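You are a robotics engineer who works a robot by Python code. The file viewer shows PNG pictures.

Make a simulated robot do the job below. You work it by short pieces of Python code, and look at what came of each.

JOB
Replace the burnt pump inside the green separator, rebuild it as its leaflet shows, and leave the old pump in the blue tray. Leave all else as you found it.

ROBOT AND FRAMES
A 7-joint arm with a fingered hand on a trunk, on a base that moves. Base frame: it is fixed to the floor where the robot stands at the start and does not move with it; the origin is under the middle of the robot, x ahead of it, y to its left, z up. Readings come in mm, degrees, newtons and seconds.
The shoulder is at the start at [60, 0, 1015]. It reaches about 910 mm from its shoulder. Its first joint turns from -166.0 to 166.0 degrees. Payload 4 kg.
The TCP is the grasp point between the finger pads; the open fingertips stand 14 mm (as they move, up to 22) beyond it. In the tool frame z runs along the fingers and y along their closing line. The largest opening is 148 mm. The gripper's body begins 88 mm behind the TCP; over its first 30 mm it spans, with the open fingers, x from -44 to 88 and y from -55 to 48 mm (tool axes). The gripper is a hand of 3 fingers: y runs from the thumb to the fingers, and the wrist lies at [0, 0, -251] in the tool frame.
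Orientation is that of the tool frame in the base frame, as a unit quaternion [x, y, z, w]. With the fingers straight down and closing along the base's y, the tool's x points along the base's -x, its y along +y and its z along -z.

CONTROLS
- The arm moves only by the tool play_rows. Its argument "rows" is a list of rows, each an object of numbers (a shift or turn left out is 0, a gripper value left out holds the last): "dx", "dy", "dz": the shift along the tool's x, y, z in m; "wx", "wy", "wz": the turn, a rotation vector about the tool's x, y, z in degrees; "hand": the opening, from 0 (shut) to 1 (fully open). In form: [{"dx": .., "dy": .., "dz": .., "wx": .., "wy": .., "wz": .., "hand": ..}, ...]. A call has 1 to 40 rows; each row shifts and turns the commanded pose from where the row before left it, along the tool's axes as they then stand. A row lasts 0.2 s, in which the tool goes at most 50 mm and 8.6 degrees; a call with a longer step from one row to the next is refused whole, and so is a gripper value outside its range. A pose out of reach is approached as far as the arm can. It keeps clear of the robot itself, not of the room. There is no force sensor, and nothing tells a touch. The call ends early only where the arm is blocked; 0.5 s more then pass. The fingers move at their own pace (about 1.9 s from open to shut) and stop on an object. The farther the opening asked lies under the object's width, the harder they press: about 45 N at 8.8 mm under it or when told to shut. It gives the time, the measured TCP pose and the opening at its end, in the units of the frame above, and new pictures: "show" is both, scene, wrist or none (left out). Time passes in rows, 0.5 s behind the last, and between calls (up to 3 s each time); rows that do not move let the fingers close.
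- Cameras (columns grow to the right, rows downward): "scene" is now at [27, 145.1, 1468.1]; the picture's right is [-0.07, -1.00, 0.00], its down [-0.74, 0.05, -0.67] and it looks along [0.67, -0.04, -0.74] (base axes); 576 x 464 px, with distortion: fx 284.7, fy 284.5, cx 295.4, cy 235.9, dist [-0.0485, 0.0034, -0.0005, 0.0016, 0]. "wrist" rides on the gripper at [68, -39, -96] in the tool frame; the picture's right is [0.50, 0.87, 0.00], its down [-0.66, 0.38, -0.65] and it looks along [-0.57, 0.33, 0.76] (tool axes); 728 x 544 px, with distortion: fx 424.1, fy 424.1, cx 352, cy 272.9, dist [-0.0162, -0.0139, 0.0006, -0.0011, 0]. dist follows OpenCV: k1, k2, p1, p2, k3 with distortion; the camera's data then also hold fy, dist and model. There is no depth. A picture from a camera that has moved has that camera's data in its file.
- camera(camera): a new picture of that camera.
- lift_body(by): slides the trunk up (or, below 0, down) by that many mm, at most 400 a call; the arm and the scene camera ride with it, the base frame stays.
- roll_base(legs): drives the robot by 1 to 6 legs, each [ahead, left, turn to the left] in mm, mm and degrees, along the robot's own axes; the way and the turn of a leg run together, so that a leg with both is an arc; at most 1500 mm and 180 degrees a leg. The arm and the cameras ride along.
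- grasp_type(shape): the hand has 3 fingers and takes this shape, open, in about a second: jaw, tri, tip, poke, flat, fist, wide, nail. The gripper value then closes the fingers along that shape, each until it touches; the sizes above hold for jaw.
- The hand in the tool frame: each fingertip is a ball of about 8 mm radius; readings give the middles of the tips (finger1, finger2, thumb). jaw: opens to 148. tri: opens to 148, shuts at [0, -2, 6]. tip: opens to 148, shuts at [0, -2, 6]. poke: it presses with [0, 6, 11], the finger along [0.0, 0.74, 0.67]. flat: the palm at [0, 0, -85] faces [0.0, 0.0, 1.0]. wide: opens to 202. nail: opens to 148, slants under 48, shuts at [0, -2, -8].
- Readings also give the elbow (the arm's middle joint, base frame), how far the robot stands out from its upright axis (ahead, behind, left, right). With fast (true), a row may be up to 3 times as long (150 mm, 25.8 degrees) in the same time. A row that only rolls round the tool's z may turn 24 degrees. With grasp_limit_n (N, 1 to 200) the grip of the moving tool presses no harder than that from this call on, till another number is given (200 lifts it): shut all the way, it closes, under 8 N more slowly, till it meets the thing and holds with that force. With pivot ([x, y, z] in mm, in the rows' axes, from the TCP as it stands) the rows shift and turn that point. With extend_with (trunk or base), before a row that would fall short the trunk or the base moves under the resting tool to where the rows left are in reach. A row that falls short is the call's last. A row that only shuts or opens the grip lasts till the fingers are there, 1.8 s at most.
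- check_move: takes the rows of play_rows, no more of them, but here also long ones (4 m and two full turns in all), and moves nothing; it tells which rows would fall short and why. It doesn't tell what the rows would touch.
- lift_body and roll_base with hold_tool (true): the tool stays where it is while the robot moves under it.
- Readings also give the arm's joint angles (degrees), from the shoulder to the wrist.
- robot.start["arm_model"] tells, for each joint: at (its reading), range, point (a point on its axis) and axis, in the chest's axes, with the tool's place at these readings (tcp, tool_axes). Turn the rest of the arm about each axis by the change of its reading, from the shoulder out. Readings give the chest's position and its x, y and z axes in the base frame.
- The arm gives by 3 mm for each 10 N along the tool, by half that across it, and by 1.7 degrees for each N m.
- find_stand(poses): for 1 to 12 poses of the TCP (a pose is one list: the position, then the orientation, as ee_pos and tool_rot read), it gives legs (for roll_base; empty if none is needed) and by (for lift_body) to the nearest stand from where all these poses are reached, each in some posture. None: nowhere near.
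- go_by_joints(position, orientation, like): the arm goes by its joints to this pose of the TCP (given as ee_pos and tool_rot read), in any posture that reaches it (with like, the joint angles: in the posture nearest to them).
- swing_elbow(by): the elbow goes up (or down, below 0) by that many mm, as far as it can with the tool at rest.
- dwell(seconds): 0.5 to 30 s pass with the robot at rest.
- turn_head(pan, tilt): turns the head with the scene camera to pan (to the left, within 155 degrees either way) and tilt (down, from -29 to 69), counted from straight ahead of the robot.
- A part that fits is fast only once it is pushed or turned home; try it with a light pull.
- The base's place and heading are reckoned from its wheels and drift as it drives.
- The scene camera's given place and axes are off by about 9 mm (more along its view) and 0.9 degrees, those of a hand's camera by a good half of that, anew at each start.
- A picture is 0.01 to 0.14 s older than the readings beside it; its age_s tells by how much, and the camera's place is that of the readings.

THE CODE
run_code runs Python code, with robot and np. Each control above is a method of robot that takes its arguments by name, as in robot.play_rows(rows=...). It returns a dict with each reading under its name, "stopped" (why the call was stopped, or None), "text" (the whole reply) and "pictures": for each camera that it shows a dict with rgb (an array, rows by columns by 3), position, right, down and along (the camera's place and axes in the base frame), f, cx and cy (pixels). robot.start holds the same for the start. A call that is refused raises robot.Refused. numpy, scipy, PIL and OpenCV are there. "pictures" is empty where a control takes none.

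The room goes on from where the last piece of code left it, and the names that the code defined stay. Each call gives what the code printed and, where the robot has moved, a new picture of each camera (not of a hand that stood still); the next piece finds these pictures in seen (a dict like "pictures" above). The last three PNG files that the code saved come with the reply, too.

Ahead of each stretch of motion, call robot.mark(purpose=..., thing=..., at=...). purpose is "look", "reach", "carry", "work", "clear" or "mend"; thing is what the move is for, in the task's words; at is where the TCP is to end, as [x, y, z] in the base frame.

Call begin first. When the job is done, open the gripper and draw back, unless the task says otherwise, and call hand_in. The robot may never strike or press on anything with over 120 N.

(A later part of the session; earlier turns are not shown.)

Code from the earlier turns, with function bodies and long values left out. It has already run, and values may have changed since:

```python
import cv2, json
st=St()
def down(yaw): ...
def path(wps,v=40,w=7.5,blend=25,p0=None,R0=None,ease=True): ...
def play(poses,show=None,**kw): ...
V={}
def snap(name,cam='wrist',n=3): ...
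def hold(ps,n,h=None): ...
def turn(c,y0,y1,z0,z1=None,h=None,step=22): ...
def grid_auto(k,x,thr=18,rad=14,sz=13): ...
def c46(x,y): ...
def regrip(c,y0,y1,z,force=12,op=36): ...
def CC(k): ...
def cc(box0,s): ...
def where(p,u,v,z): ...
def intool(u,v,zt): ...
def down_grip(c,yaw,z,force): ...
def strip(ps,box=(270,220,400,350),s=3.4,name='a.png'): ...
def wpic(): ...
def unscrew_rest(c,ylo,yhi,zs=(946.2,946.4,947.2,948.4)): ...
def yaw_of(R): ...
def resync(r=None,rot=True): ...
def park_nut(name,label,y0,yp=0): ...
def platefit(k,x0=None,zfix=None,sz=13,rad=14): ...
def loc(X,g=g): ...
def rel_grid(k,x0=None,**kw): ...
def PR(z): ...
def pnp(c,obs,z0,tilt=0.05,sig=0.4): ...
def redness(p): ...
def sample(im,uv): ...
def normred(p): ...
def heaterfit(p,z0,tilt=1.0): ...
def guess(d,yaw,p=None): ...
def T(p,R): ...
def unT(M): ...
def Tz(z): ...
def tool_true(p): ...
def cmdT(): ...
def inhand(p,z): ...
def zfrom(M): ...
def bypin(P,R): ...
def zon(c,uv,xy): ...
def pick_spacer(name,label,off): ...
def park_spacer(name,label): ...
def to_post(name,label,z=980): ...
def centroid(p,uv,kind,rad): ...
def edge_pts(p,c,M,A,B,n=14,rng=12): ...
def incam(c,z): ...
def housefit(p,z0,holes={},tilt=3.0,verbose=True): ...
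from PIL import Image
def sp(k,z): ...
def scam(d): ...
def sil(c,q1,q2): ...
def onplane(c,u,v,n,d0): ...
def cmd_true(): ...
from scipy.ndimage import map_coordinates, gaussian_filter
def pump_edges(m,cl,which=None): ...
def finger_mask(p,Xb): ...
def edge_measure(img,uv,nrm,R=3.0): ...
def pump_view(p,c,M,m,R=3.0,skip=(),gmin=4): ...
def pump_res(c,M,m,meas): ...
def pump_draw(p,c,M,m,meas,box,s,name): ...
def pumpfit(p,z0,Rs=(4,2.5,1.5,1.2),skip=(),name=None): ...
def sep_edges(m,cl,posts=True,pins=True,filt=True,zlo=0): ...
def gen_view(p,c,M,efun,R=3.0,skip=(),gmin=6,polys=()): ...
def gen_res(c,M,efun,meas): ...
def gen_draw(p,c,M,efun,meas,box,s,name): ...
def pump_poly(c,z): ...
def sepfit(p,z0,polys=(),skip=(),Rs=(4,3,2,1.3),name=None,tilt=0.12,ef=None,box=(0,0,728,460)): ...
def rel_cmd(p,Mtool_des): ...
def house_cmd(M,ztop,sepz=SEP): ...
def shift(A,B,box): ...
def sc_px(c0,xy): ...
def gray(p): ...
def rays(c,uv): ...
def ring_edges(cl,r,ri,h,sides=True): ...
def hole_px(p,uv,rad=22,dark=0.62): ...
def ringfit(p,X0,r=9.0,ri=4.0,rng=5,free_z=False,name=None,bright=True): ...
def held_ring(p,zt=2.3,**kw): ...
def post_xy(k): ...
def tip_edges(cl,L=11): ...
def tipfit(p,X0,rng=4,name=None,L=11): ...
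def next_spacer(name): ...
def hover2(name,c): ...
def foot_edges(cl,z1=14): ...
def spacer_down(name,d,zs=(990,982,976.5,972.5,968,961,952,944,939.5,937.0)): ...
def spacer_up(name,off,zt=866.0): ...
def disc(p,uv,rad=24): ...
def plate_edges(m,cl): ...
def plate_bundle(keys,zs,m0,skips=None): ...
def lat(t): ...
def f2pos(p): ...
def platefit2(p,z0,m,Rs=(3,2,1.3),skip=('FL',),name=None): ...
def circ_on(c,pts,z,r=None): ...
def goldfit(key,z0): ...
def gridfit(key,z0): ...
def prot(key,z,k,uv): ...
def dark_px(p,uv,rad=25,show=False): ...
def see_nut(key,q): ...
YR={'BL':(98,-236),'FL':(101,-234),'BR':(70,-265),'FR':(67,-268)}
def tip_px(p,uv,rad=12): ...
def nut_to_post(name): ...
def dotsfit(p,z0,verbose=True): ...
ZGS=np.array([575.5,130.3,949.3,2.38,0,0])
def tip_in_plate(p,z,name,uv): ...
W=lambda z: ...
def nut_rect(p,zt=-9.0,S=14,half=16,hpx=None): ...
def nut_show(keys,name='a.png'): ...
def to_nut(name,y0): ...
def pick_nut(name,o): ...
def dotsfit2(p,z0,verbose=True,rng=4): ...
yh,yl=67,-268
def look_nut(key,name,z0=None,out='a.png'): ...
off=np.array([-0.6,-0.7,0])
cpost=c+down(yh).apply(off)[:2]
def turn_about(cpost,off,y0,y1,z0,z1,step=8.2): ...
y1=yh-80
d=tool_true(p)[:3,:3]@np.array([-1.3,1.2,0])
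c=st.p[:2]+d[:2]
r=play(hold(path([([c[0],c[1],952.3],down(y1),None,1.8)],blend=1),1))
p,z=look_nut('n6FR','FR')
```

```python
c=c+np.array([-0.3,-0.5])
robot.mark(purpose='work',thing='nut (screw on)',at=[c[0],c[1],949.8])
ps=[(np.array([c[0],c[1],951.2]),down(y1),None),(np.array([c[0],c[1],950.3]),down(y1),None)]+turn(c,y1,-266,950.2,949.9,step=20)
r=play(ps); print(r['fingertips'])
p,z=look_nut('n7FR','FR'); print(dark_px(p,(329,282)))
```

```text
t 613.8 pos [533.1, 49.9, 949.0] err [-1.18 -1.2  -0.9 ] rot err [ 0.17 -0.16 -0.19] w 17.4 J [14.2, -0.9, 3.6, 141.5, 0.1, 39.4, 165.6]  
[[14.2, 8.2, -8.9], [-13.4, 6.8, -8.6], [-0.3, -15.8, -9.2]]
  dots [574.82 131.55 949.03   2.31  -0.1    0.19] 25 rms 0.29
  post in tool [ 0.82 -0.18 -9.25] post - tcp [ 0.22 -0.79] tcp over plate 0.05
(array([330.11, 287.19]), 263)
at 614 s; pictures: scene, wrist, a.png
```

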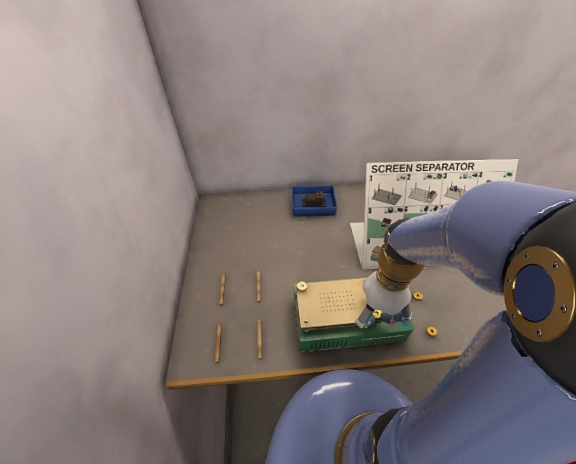

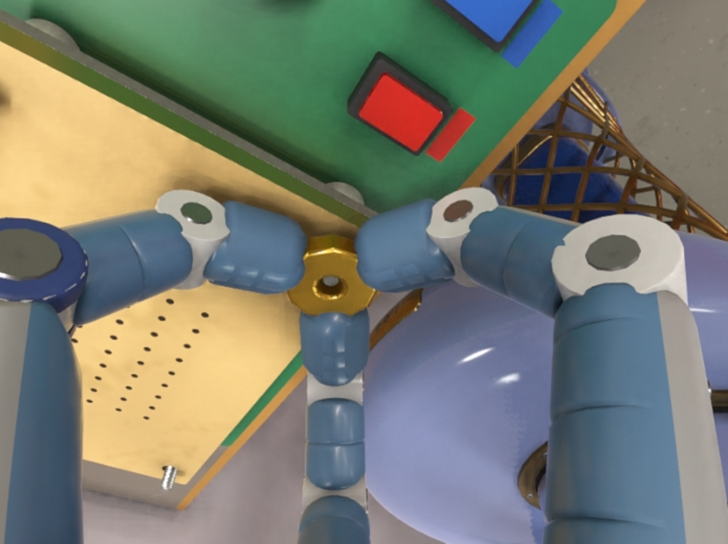

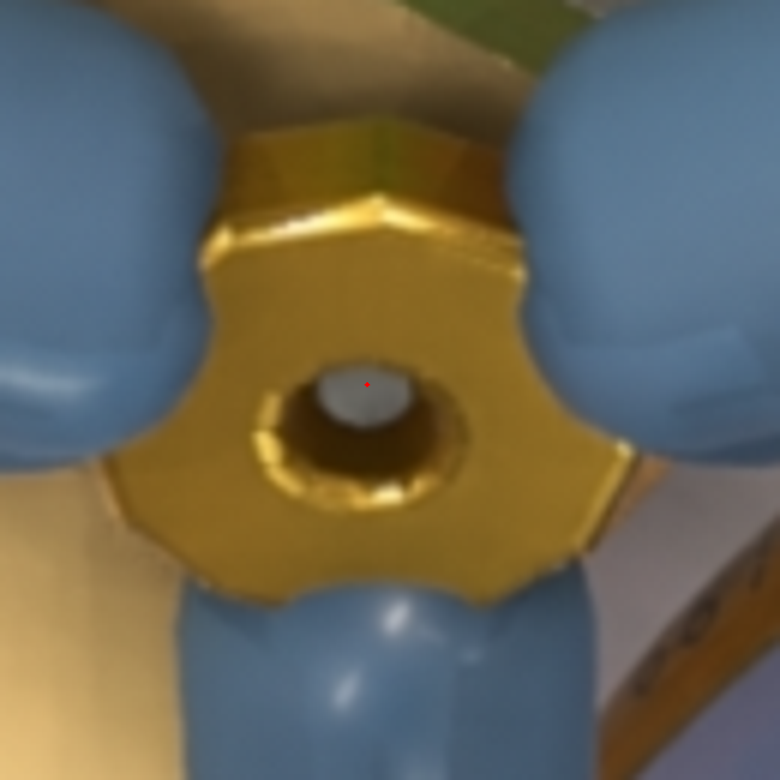

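```python
yh,yl=65,-266
c=c+np.array([0.3,-0.2])
r=regrip(c,yl,yh,951.3); p1=snap('n8FR')
r=play(turn(c,yh,yl,951.1,950.3,step=23)); print(r['fingertips']); p2,z=look_nut('n9FR','FR')
r=regrip(c,yl,yh,950.6); p3=snap('n10FR')
r=play(turn(c,yh,yl,950.4,949.7,step=23)); print(r['fingertips']); p4,z=look_nut('n11FR','FR')
strip([p1,p2,p3,p4],s=3)
```

```text
t 618.9 pos [532.6, 50.7, 952.3] err [-1.98 -0.2   1.  ] rot err [ 0.16 -0.04 -0.32] w 36.2 J [7.8, -1.0, -2.8, 141.1, 0.1, 39.9, -165.3]  
t 620.3 pos [532.8, 52.4, 951.0] err [-1.78  1.5  -0.3 ] rot err [ 0.25  0.03 -0.58] w 21.6 J [7.8, -0.9, -2.8, 141.1, 0.1, 39.8, -165.1]  
  tips [[15.9, 9.2, -8.9], [-13.4, 7.9, -8.7], [0.3, -17.8, -9.6]]
t 623.9 pos [532.4, 52.3, 950.6] err [-2.18  1.4   0.3 ] rot err [ 0.08  0.08 -0.68] w 20.4 J [11.2, -0.9, 0.7, 141.2, 0.0, 39.8, 166.2]  
[[15.7, 10.8, -8.8], [-14.0, 8.9, -9.1], [-0.3, -18.5, -9.2]]
  dots [574.29 130.6  948.74   2.3    0.01   0.24] 26 rms 0.29
  post in tool [ 0.54  0.39 -8.38] post - tcp [-0.34 -0.57] tcp over plate 0.92
t 628.8 pos [533.4, 52.6, 948.8] err [-1.18  1.7  -1.8 ] rot err [ 0.07  0.32 -0.32] w 35.5 J [6.2, -0.7, -4.1, 140.9, -0.2, 40.1, -164.9]  
t 630.2 pos [533.1, 52.5, 948.5] err [-1.48  1.6  -2.1 ] rot err [ 0.13  0.22 -0.42] w 20.3 J [6.2, -0.7, -4.1, 140.9, -0.2, 40.0, -164.8]  
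  tips [[16.0, 9.0, -8.5], [-14.6, 7.9, -8.8], [0.5, -17.4, -9.5]]
t 633.9 pos [534.6, 51.8, 950.4] err [0.02 0.9  0.7 ] rot err [ 0.08 -0.08 -0.27] w 19.6 J [9.3, -0.8, -1.1, 141.3, 0.1, 39.5, 165.9]  
[[16.0, 9.0, -8.5], [-14.0, 8.9, -9.0], [0.5, -17.4, -9.5]]
  dots [573.   130.87 948.69   2.37   0.01   0.34] 26 rms 0.24
  post in tool [ 1.5   0.91 -9.1 ] post - tcp [-0.82 -1.57] tcp over plate 0.21
at 634 s; pictures: scene, wrist, a.png
```

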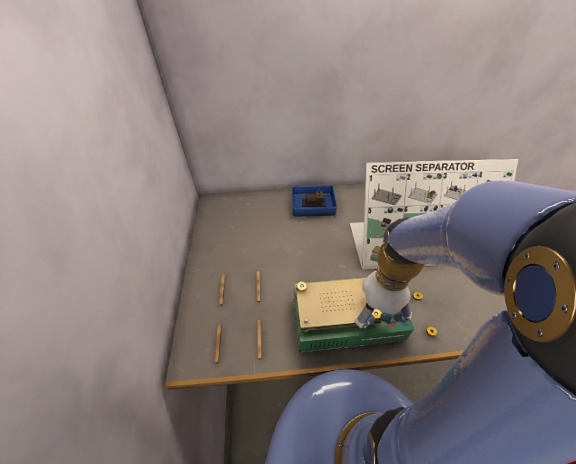

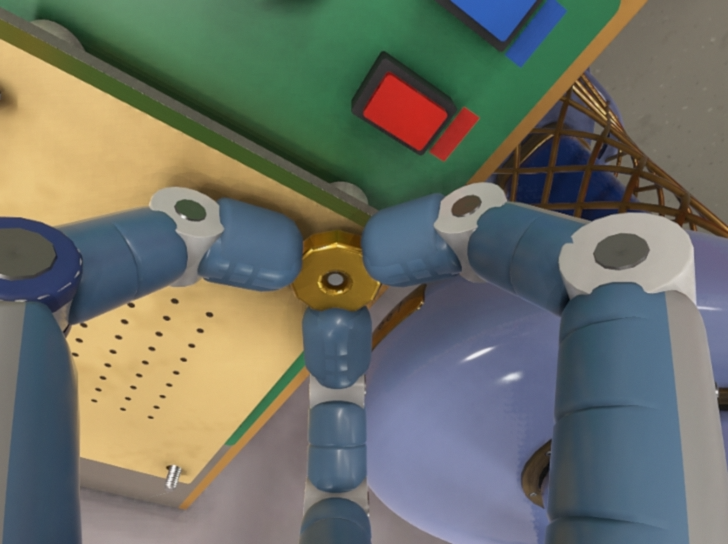

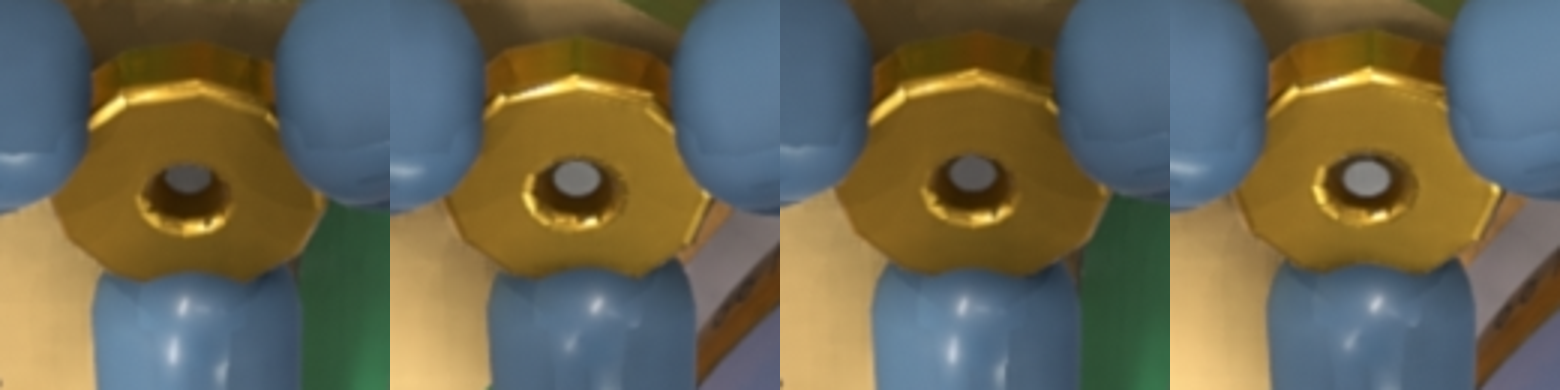

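```python
c=c+np.array([-0.4,-0.6])
r=regrip(c,yl,yh,950.2); p1=snap('n12FR')
r=play(turn(c,yh,yl,950.0,949.4,step=23)); print(r['fingertips']); p2,z=look_nut('n13FR','FR')
r=regrip(c,yl,yh,950.0); p3=snap('n14FR')
r=play(turn(c,yh,yh-230,949.8,949.4,step=22)); print(r['fingertips']); p4,z=look_nut('n15FR','FR')
strip([p2,p3,p4,V['nt8BL']],s=3)
```

```text
t 638.9 pos [532.0, 50.2, 949.9] err [-2.18 -0.1  -0.3 ] rot err [-0.22  0.13  0.09] w 34.6 J [4.9, -0.9, -5.7, 141.3, -0.5, 39.7, -165.1]  
t 640.2 pos [532.0, 50.5, 949.5] err [-2.18  0.2  -0.7 ] rot err [-0.22  0.13 -0.16] w 21.4 J [4.8, -0.8, -5.7, 141.2, -0.5, 39.7, -164.8]  
  tips [[15.0, 7.8, -9.0], [-14.9, 8.7, -9.2], [0.6, -18.5, -8.7]]
t 643.8 pos [532.2, 50.3, 949.1] err [-1.98  0.   -0.3 ] rot err [ 0.08  0.08 -0.35] w 20.3 J [8.6, -0.7, -2.2, 141.3, -0.1, 39.5, 165.8]  
[[14.3, 8.1, -8.7], [-13.8, 9.4, -9.3], [0.6, -18.5, -8.7]]
  dots [574.13 130.92 948.48   2.37  -0.04   0.37] 27 rms 0.24
  post in tool [-0.33  0.07 -9.47] post - tcp [-0.06  0.34] tcp over plate -0.17
t 648.6 pos [533.0, 52.0, 949.7] err [-1.18  1.7  -0.3 ] rot err [-0.09  0.35 -0.16] w 34.8 J [4.1, -0.6, -6.4, 141.0, -0.3, 39.9, -165.1]  
t 649.7 pos [532.8, 51.9, 949.4] err [-1.38  1.6  -0.6 ] rot err [-0.03  0.25 -0.32] w 20.9 J [4.1, -0.7, -6.3, 141.1, -0.3, 39.8, -164.9]  
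  tips [[16.3, 9.3, -7.4], [-15.6, 9.9, -7.7], [0.5, -18.8, -8.4]]
t 652.6 pos [533.6, 50.9, 949.2] err [-0.58  0.6  -0.2 ] rot err [ 0.21  0.14 -0.18] w 18.9 J [6.7, -0.6, -4.0, 141.1, 0.0, 39.5, 64.6]  
[[14.0, 9.3, -9.3], [-13.4, 9.5, -8.3], [0.3, -17.9, -9.9]]
  few dots 4
at 653 s; pictures: scene, wrist, a.png
```

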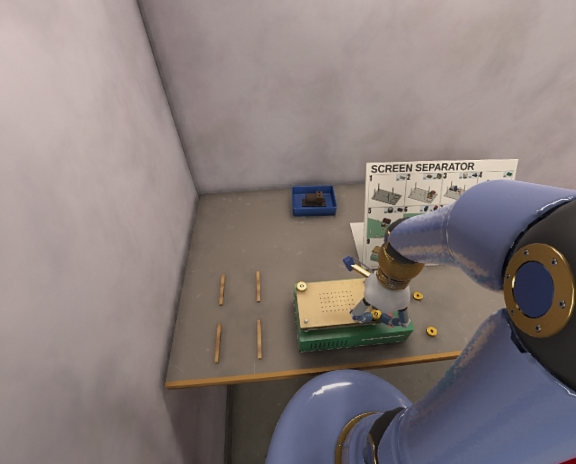

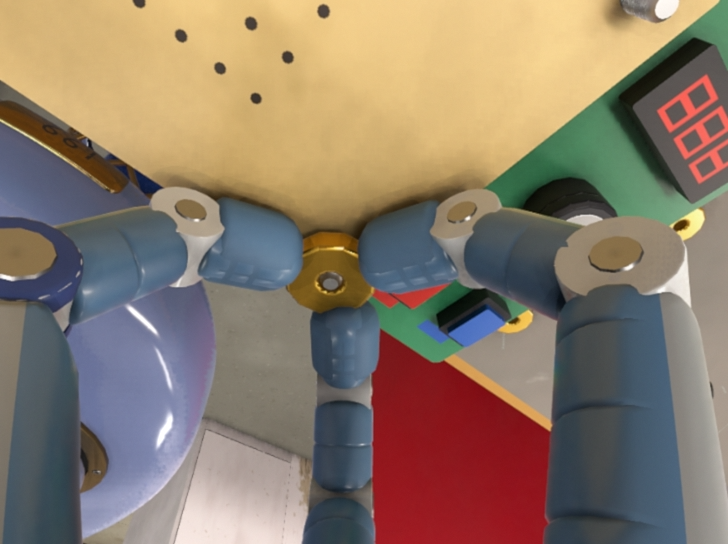

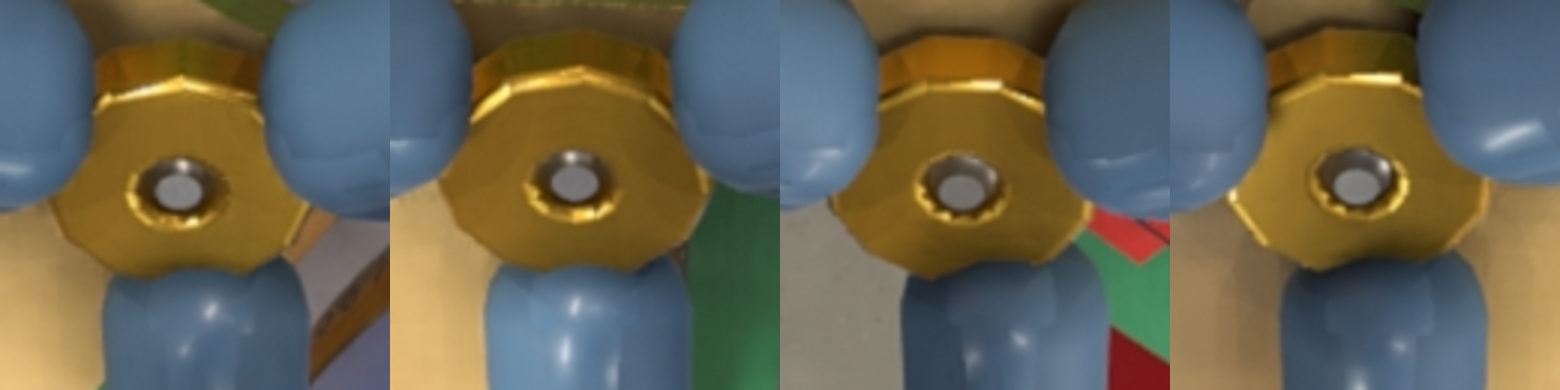

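```python
r=play(turn(c,yh-230,yh-275,949.4,949.4,step=10),grasp_limit_n=18); print(r['fingertips'])
p5,z=look_nut('n16FR','FR',out='b.png')
nut_show(['n14FR','n15FR','n16FR'])
```

```text
t 654.0 pos [532.5, 49.9, 948.7] err [-1.68 -0.4  -0.7 ] rot err [ 0.14  0.08 -0.13] w 18.5 J [7.3, -0.6, -3.6, 141.2, 0.0, 39.5, 109.4]  
[[12.7, 8.9, -9.3], [-12.3, 9.7, -10.0], [0.3, -17.9, -9.9]]
  few dots found 2
at 654 s; pictures: scene, wrist, b.png, a.png
```

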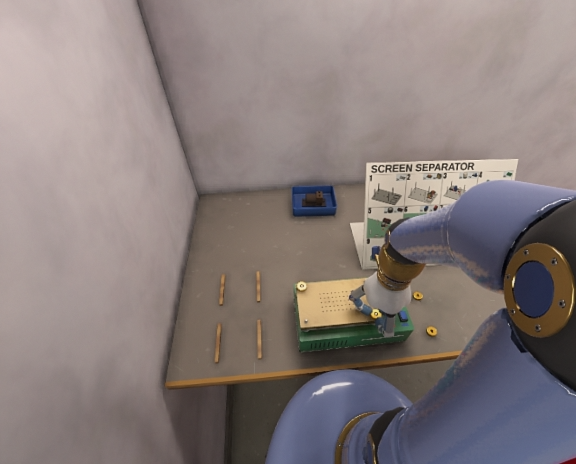

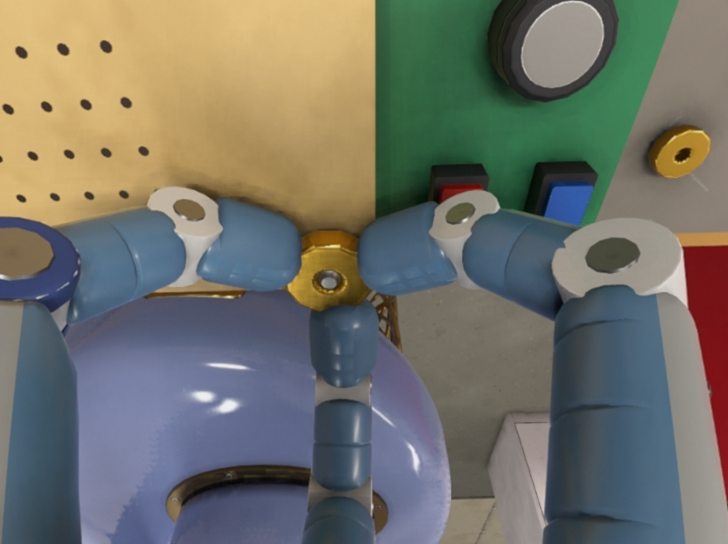

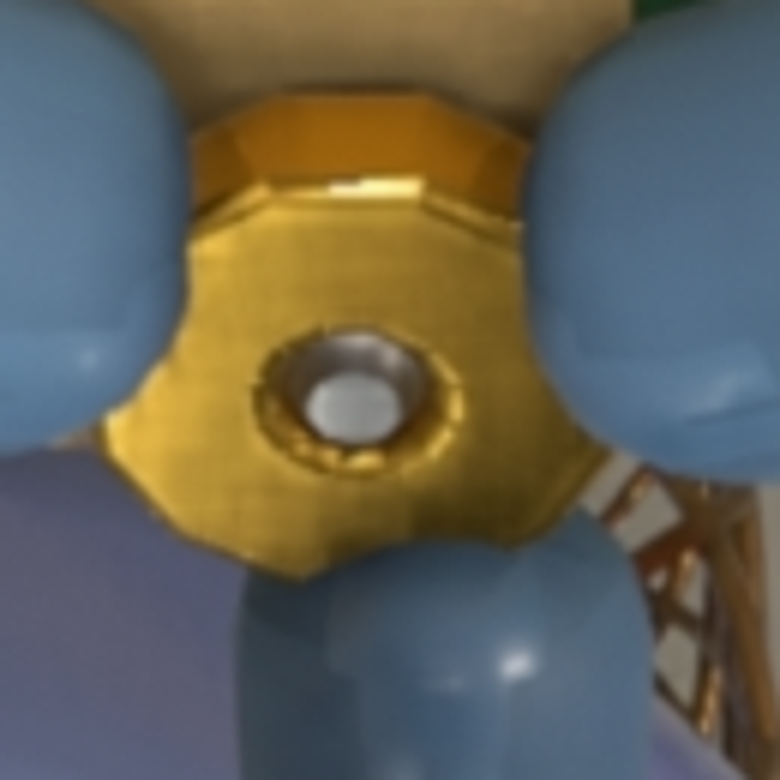

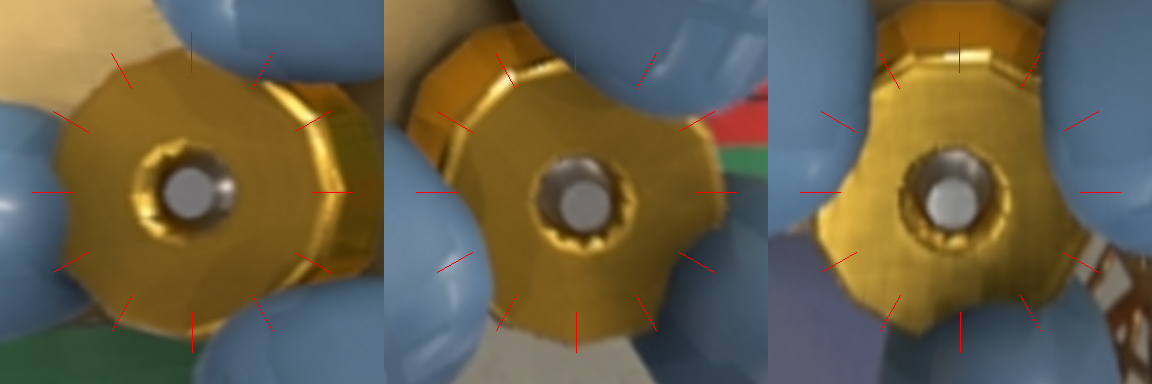

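```python
r=play([(np.array([c[0],c[1],949.4]),down(yh-283),None),(np.array([c[0],c[1],949.4]),down(yh-291),None)]); print(r['fingertips'])
p6,z=look_nut('n17FR','FR',out='b.png')
nut_show(['n15FR','n16FR','n17FR'])
```

```text
t 654.8 pos [531.6, 50.4, 948.7] err [-2.58  0.1  -0.7 ] rot err [-0.02  0.26 -0.16] w 19.0 J [7.3, -0.7, -3.4, 141.4, -0.2, 39.4, 125.7]  
[[13.7, 7.9, -9.6], [-12.3, 9.7, -10.0], [0.3, -17.9, -9.9]]
  few dots 3
at 655 s; pictures: scene, wrist, b.png, a.png
```

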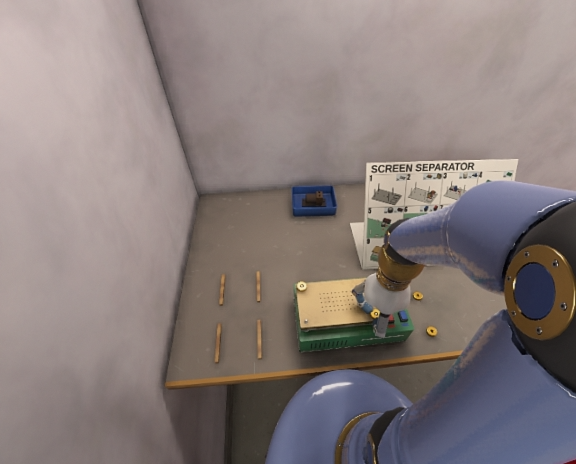

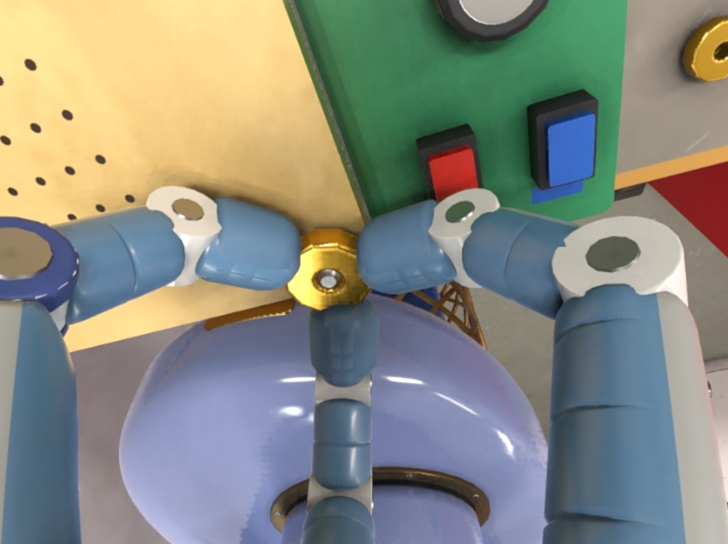

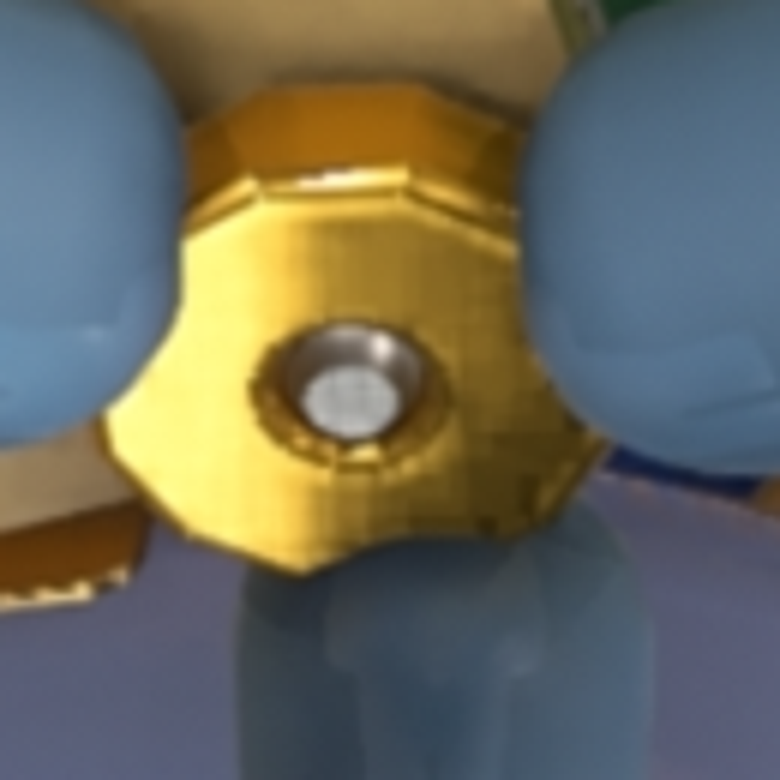

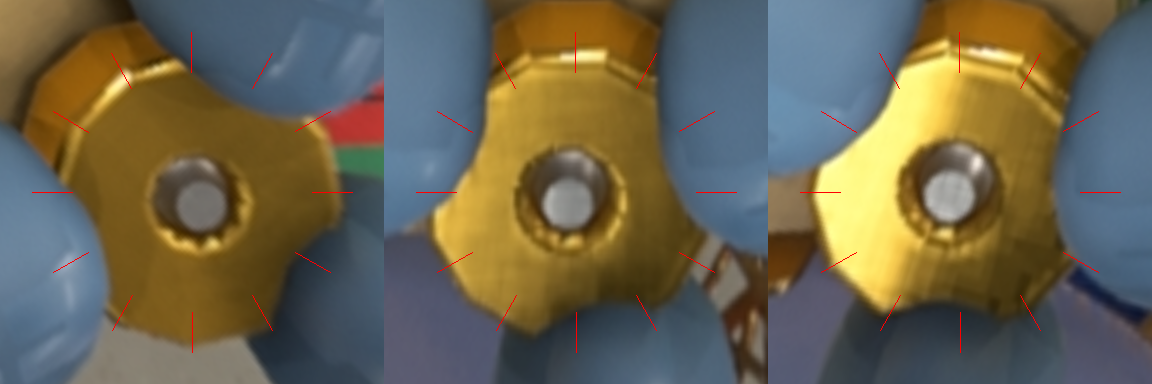

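```python
def zoom(keys,s=9,half=21,name='a.png'):
    ims=[]
    for k in keys:
        p=V[k]; rgb=p['rgb'].astype(float); sub=rgb[262:302,312:352]
        sat=(sub[...,0]-sub[...,2])/(sub[...,0]+10); m=(sat<0.22)&(sub[...,0]>70)&(sub[...,0]>=sub[...,2]-6)
        yy,xx=np.nonzero(m); u=312+np.median(xx); v=262+np.median(yy)
        u,v=int(u),int(v)
        ims.append(np.array(Image.fromarray(p['rgb']).crop((u-half,v-half,u+half,v+half)).resize((2*half*s,2*half*s),Image.BICUBIC)))
    n=min(4,len(ims))
    while len(ims)%n: ims.append(ims[0]*0)
    Image.fromarray(np.vstack([np.hstack(ims[i:i+n]) for i in range(0,len(ims),n)])).save(name)
zoom(['b1','nt5BL','nt7BL','nt8BL','n14FR','n15FR','n16FR','n17FR'])
print([k for k in V][:80])
```

```text
['h1', 'h2', 'h3', 'h4', 'h5', 'h6', 'h7', 'g1', 'g2', 'g3', 'g4', 'g5', 'g6', 'g7', 'g8', 'g9', 'g10', 'g11', 'g12', 'g13', 'g14', 'g15', 'g16', 'g17', 'g18', 'g19', 'p1', 'p2', 'p3', 'relFL', 'a1', 'b1', 'b2', 'relFR', 'hov', 'relBR', 'relBL', 'pl0', 'pl1', 'pl2', 'pl3', 'pl4', 'pl5', 'pl6', 'pl7', 'pl8', 'ht0', 'ht1', 'ht2', 'ht3', 'ht4', 'ht5', 'ht6', 'ht7', 'ht8', 'ht9', 'm0', 'm1', 'm2', 'm3', 'm4', 'm5', 'm6', 'm7', 'm8', 's0', 'sgFL', 'slFL', 'relsFL', 'hovBL', 'sgBL', 'slBL', 'relsBL', 'hovBR', 'sgBR', 'slBR', 'relsBR', 'hovFR', 'sgFR', 'slFR']
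at 655 s; pictures: a.png
```

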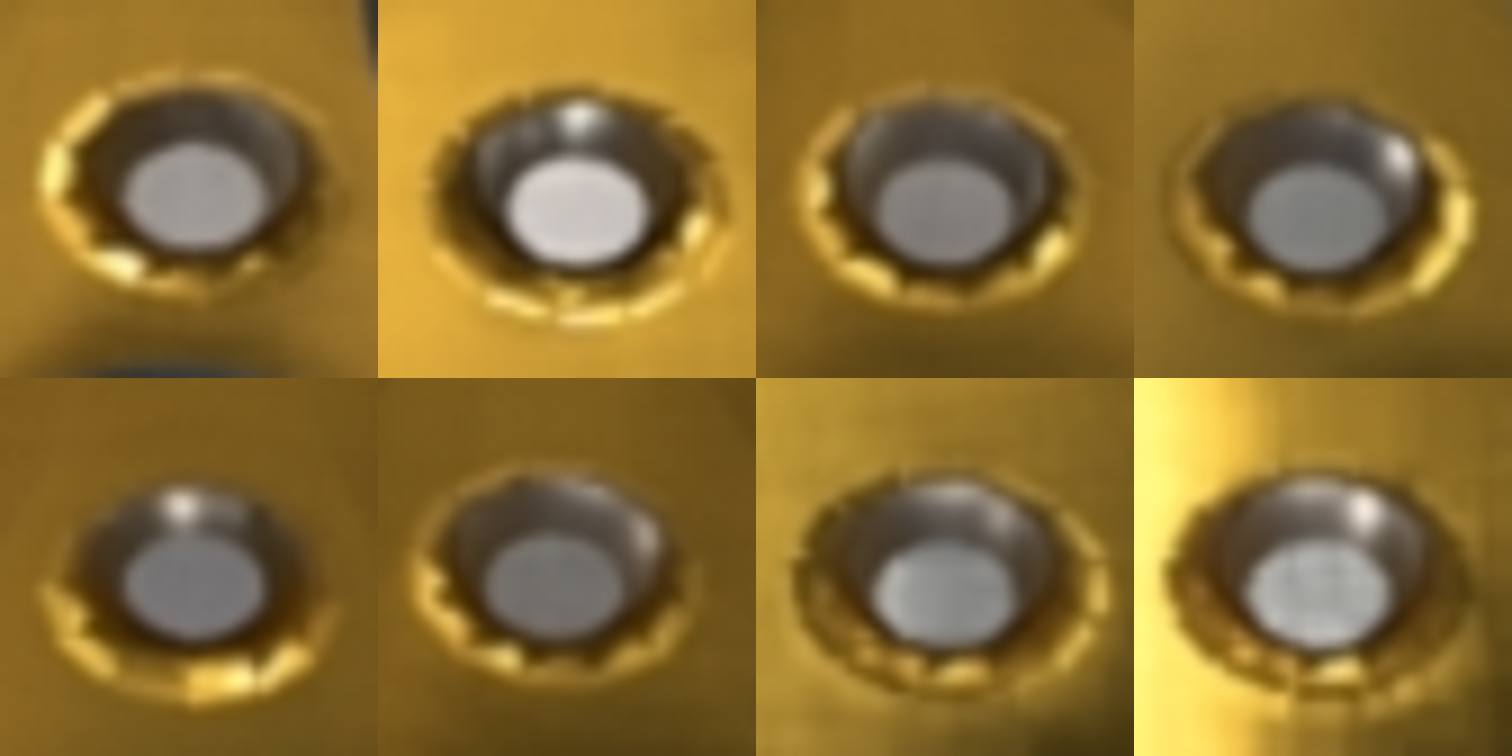

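```python
P=lambda y:(np.array([c[0],c[1],949.4]),down(y),None)
r=play([P(yh-299),P(yh-309)]); print(r['fingertips']); snap('n18FR')
r=play([P(yh-317),P(yh-327)]); print(r['fingertips']); snap('n19FR')
nut_show(['n16FR','n17FR','n18FR','n19FR']); strip([V[k] for k in ['n16FR','n17FR','n18FR','n19FR']],s=3,name='b.png')
z=dotsfit2(V['n19FR'],ZGS)
```

```text
t 655.6 pos [532.1, 49.8, 950.8] err [-2.08 -0.5   1.4 ] rot err [0.12 0.19 0.15] w 19.0 J [7.5, -0.7, -3.3, 141.4, 0.1, 39.5, 143.1]  
[[13.7, 7.9, -9.6], [-12.3, 9.7, -10.0], [0.3, -17.9, -9.9]]
t 656.3 pos [531.6, 50.7, 948.8] err [-2.58  0.4  -0.6 ] rot err [-0.1   0.24  0.03] w 19.1 J [7.6, -0.7, -2.9, 141.4, -0.3, 39.5, 161.9]  
[[13.7, 7.9, -9.6], [-12.3, 9.7, -10.0], [0.3, -17.9, -9.9]]
  dots [575.35 131.21 949.2    2.25   0.06   0.08] 20 rms 0.3
at 656 s; pictures: scene, wrist, a.png, b.png
```

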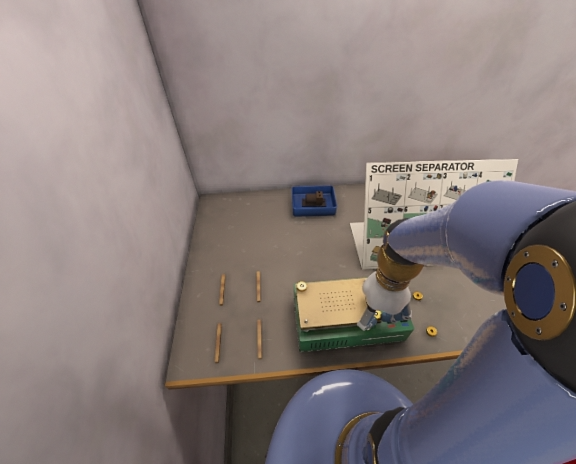

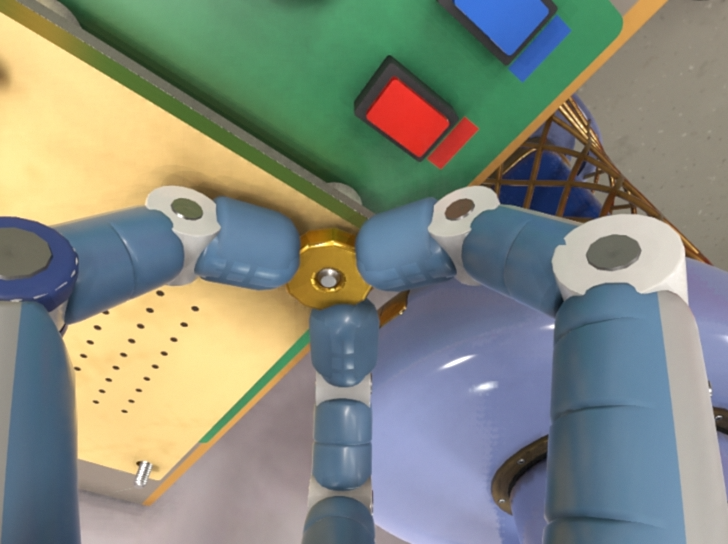

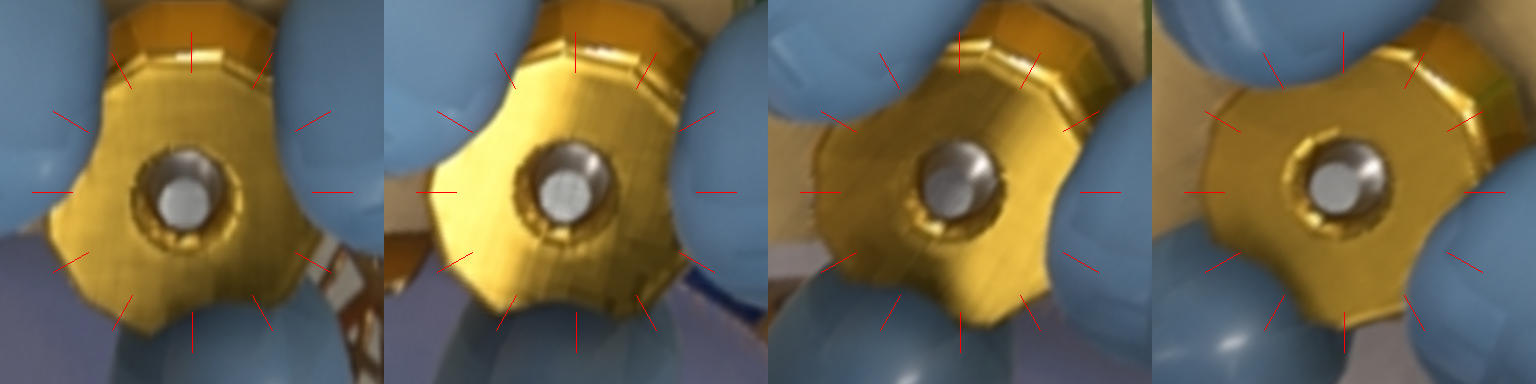

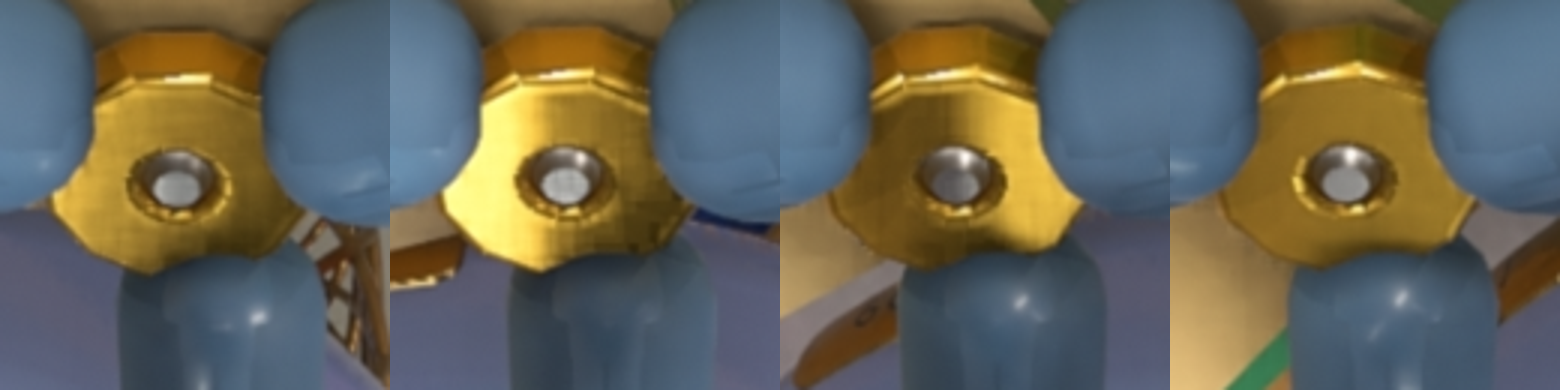

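```python
def tipoff(p,show=None):
    """tip top centre against the nut's outline centre, in the rectified top view"""
    S=16; im=nut_rect(p,S=S,half=14).astype(float); n=im.shape[0]//2
    return im
keys=['b1','nt8BL','n13FR','n15FR','n16FR','n17FR','n18FR','n19FR']
ims=[]
for k in keys:
    p=V[k]; rgb=p['rgb'].astype(float); sub=gaussian_filter(rgb[262:302,312:352],(0.6,0.6,0))
    sat=(sub[...,0]-sub[...,2])/(sub[...,0]+10); m=(sat<0.13)&(sub[...,0]>80)
    from scipy import ndimage as ndi
    m=ndi.binary_opening(m,iterations=2); lab,nl=ndi.label(m); sz=ndi.sum(m,lab,range(1,nl+1)); m=lab==(1+np.argmax(sz))
    yy,xx=np.nonzero(m); u=312+xx.mean(); v=262+yy.mean(); print(k,round(u,1),round(v,1),m.sum())
    M=np.float32([[1/10,0,u-19],[0,1/10,v-19]]); im=cv2.warpAffine(p['rgb'],M,(380,380),flags=cv2.INTER_CUBIC|cv2.WARP_INVERSE_MAP)
    for y in (60,190,300): cv2.line(im,(0,y),(30,y),(255,0,0),1); cv2.line(im,(350,y),(379,y),(255,0,0),1)
    ims.append(im)
Image.fromarray(np.vstack([np.hstack(ims[:4]),np.hstack(ims[4:])])).save('a.png')
```

```text
b1 334.4 285.1 123
nt8BL 332.4 281.1 130
n13FR 329.3 283.0 130
n15FR 330.2 283.3 106
n16FR 328.6 281.7 135
n17FR 328.4 280.7 140
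n18FR 328.9 278.9 142
n19FR 328.4 278.5 166
at 656 s; pictures: a.png
```

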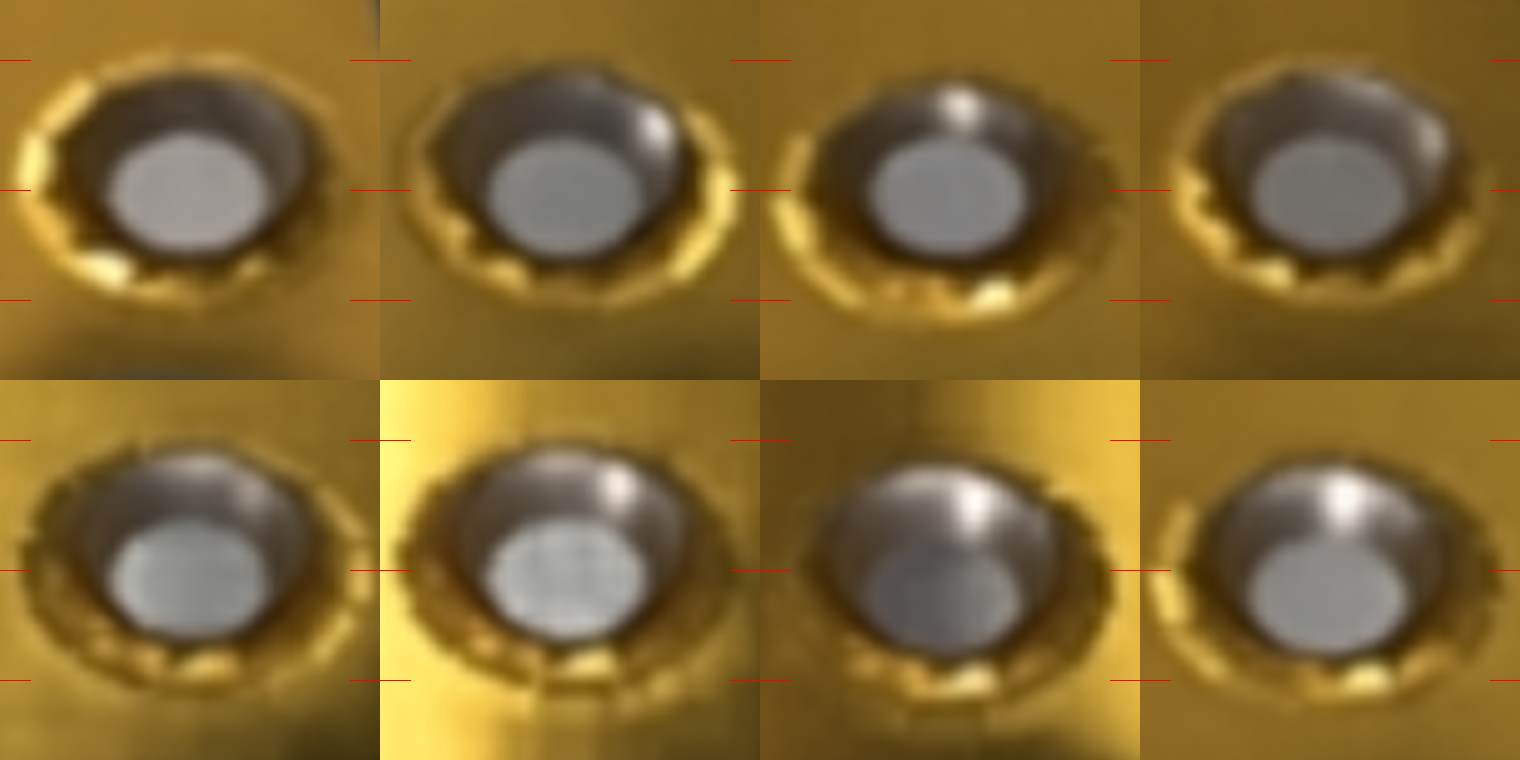

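```python
robot.mark(purpose='work',thing='nut (light pull to check)',at=[c[0],c[1],952])
y=yh-327
r=play(hold([(np.array([c[0],c[1],950.7]),down(y),None),(np.array([c[0],c[1],952.2]),down(y),None)],1),grasp_limit_n=12); print(r['fingertips'])
p=snap('n20FR'); z=dotsfit2(p,ZGS)
strip([V['n19FR'],p],s=5)
```

```text
t 657.2 pos [531.1, 50.5, 949.6] err [-3.08  0.2  -2.6 ] rot err [-0.1   0.24 -0.13] w 17.8 J [7.6, -0.9, -3.0, 141.3, -0.3, 39.9, 162.0]  
[[13.7, 7.9, -9.6], [-12.1, 9.9, -8.3], [0.5, -18.9, -8.6]]
  dots [573.89 131.34 948.6    2.36   0.07   0.08] 21 rms 0.29
at 657 s; pictures: scene, wrist, a.png
```

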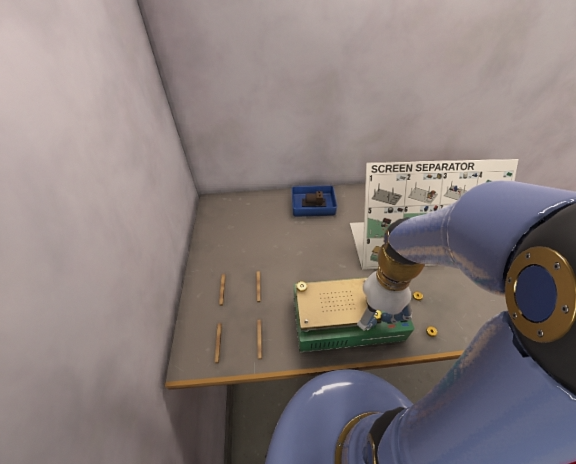

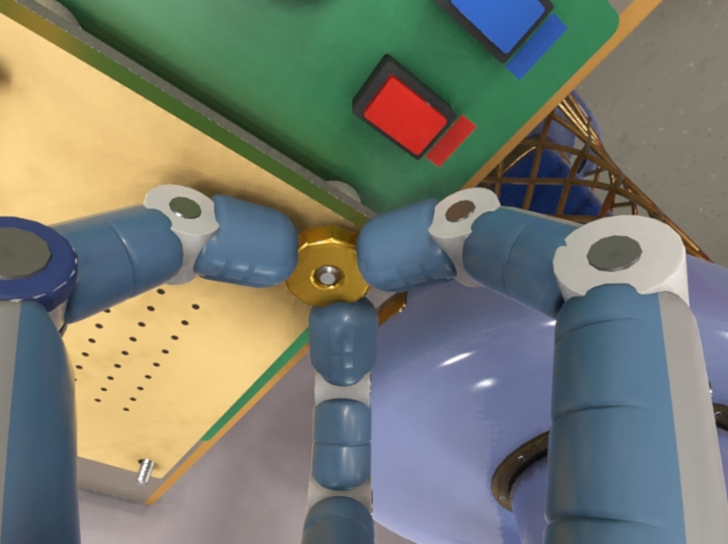

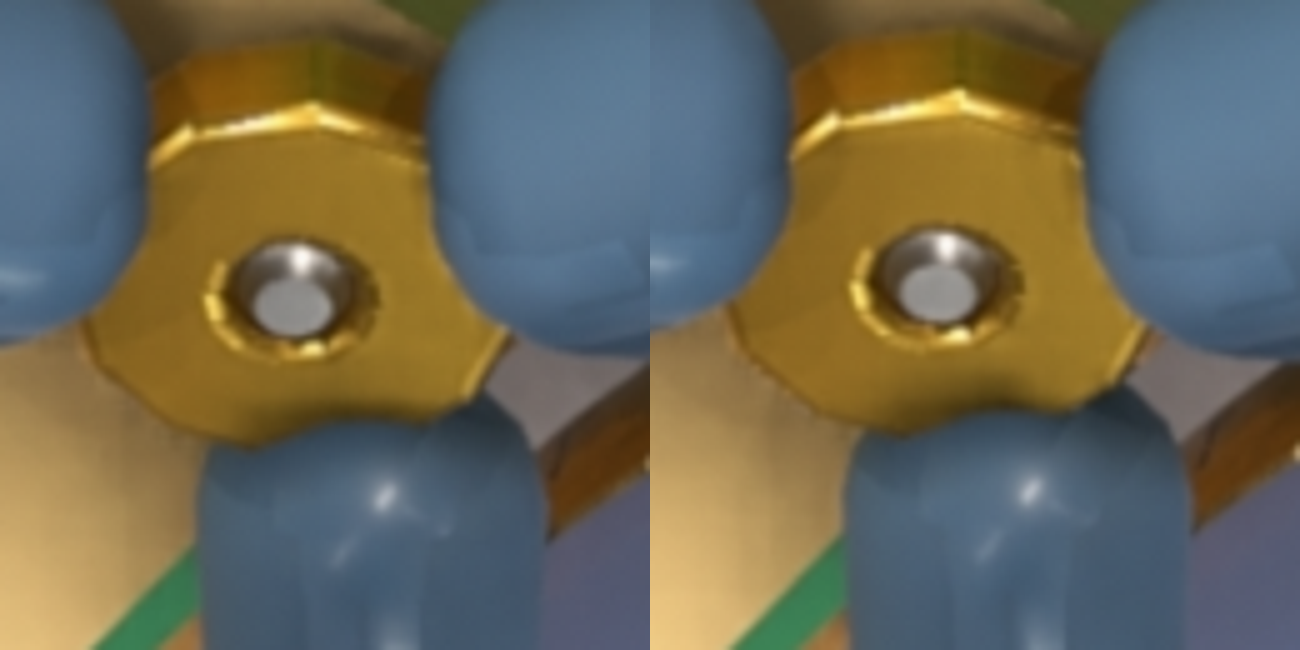

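```python
X,o=to_nut('BR',yh-327)
```

```text
t 658.8 pos [534.2, 50.8, 951.5] err [ 0.02  0.5  -0.7 ] rot err [-0.17  0.15 -0.46] w 36.4 J [7.6, -1.1, -3.0, 140.9, -0.3, 40.3, 162.2]  
  tips [[23.5, 13.3, -8.5], [-22.8, 13.4, -7.7], [-0.2, -26.9, -8.8]]
t 666.5 pos [624.9, -107.0, 870.3] err [-0.6  0.5  0.3] rot err [ 0.11  0.11 -0.34] w 36.4 J [38.9, 29.3, 10.0, 116.2, -8.2, 35.3, -113.1]  
  nut [328.89 237.58] 391 [ 626.39 -107.04  858.7 ] [  1.76  -0.19 -12.37]
at 667 s; pictures: scene, wrist, b.png
```

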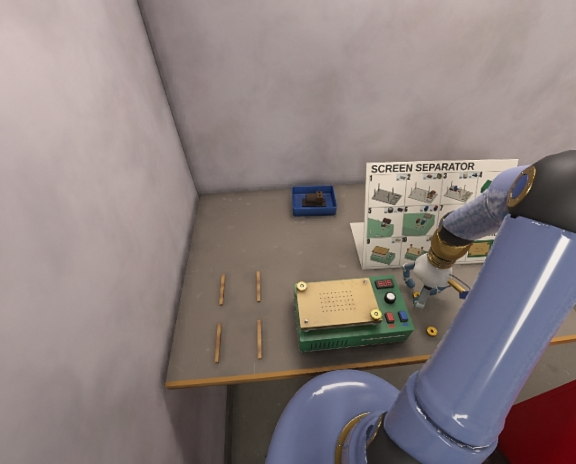

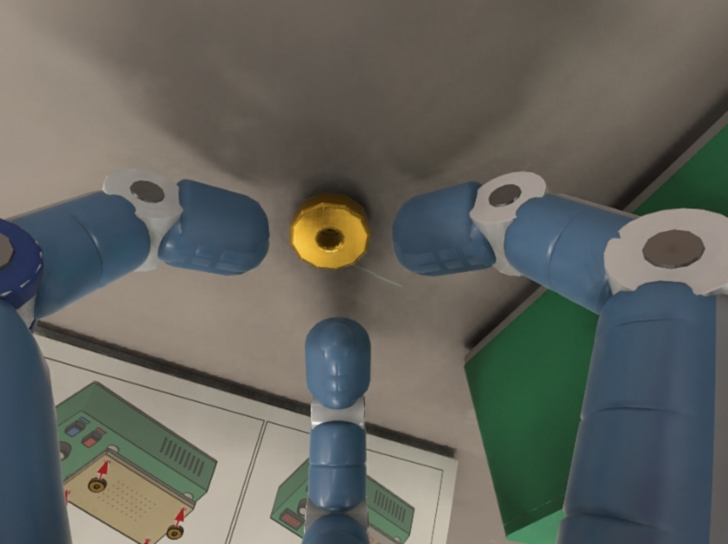

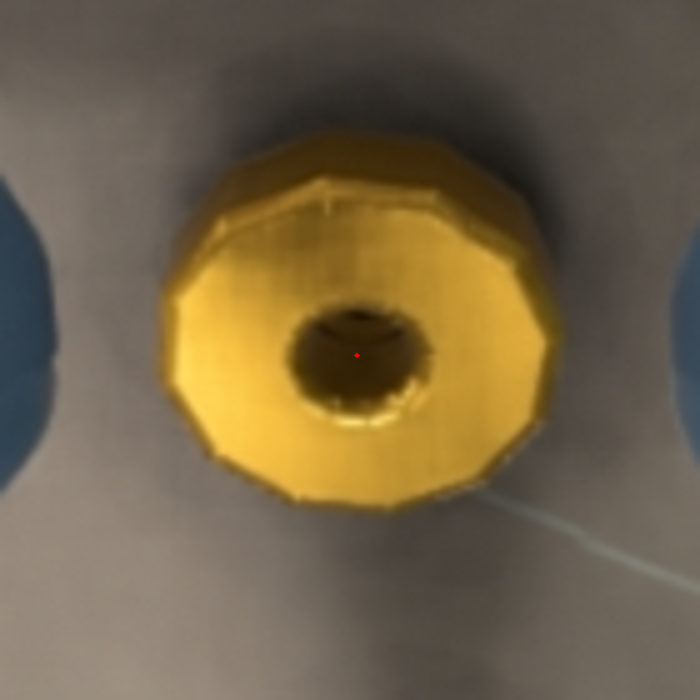

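```python
r=pick_nut('BR',o)
ok=18<r['gripper_width']<24; print(r['gripper_width'],ok)
if ok:
    YR['BR']=(67,-265)
    p,hc=nut_to_post('BR'); zF=dotsfit2(p,ZGS)
```

```text
t 668.1 pos [625.8, -106.4, 851.6] err [-0.96  0.79  1.2 ] rot err [ 0.11  0.11 -0.34] w 36.4 J [38.2, 32.0, 9.3, 116.4, -9.0, 32.4, -112.3]  
t 669.6 pos [625.8, -106.4, 851.5] err [-0.96  0.79  1.1 ] rot err [ 0.11  0.11 -0.34] w 21.4 J [38.2, 32.0, 9.3, 116.4, -9.0, 32.4, -112.3]  
  tips [[14.8, 8.1, -9.2], [-15.3, 7.7, -10.0], [0.4, -17.3, -9.6]]
  nut px [330.27 283.54] 346 [-1.3   0.82 -8.6 ]
21.4 True
t 672.7 pos [622.4, 54.3, 986.0] err [-0.05 -0.72  0.  ] rot err [ 0.06 -0.1  -0.67] w 21.1 J [36.7, 9.1, 31.6, 122.4, -6.1, 49.9, -157.8]  
  tips [[14.8, 8.1, -9.2], [-15.3, 7.7, -10.0], [0.4, -17.3, -9.6]]  a turn about the tool's z of: [340.0, -70.0]
  nut px [330.88 282.62] 337 [-0.93  0.8  -8.6 ] tip predicted px [336.3  199.41] tcp [622.92  58.1  985.88]
  dots [574.98 131.9  949.12   2.32   0.12   0.1 ] 36 rms 0.3
at 673 s; pictures: scene, wrist, a.png
```

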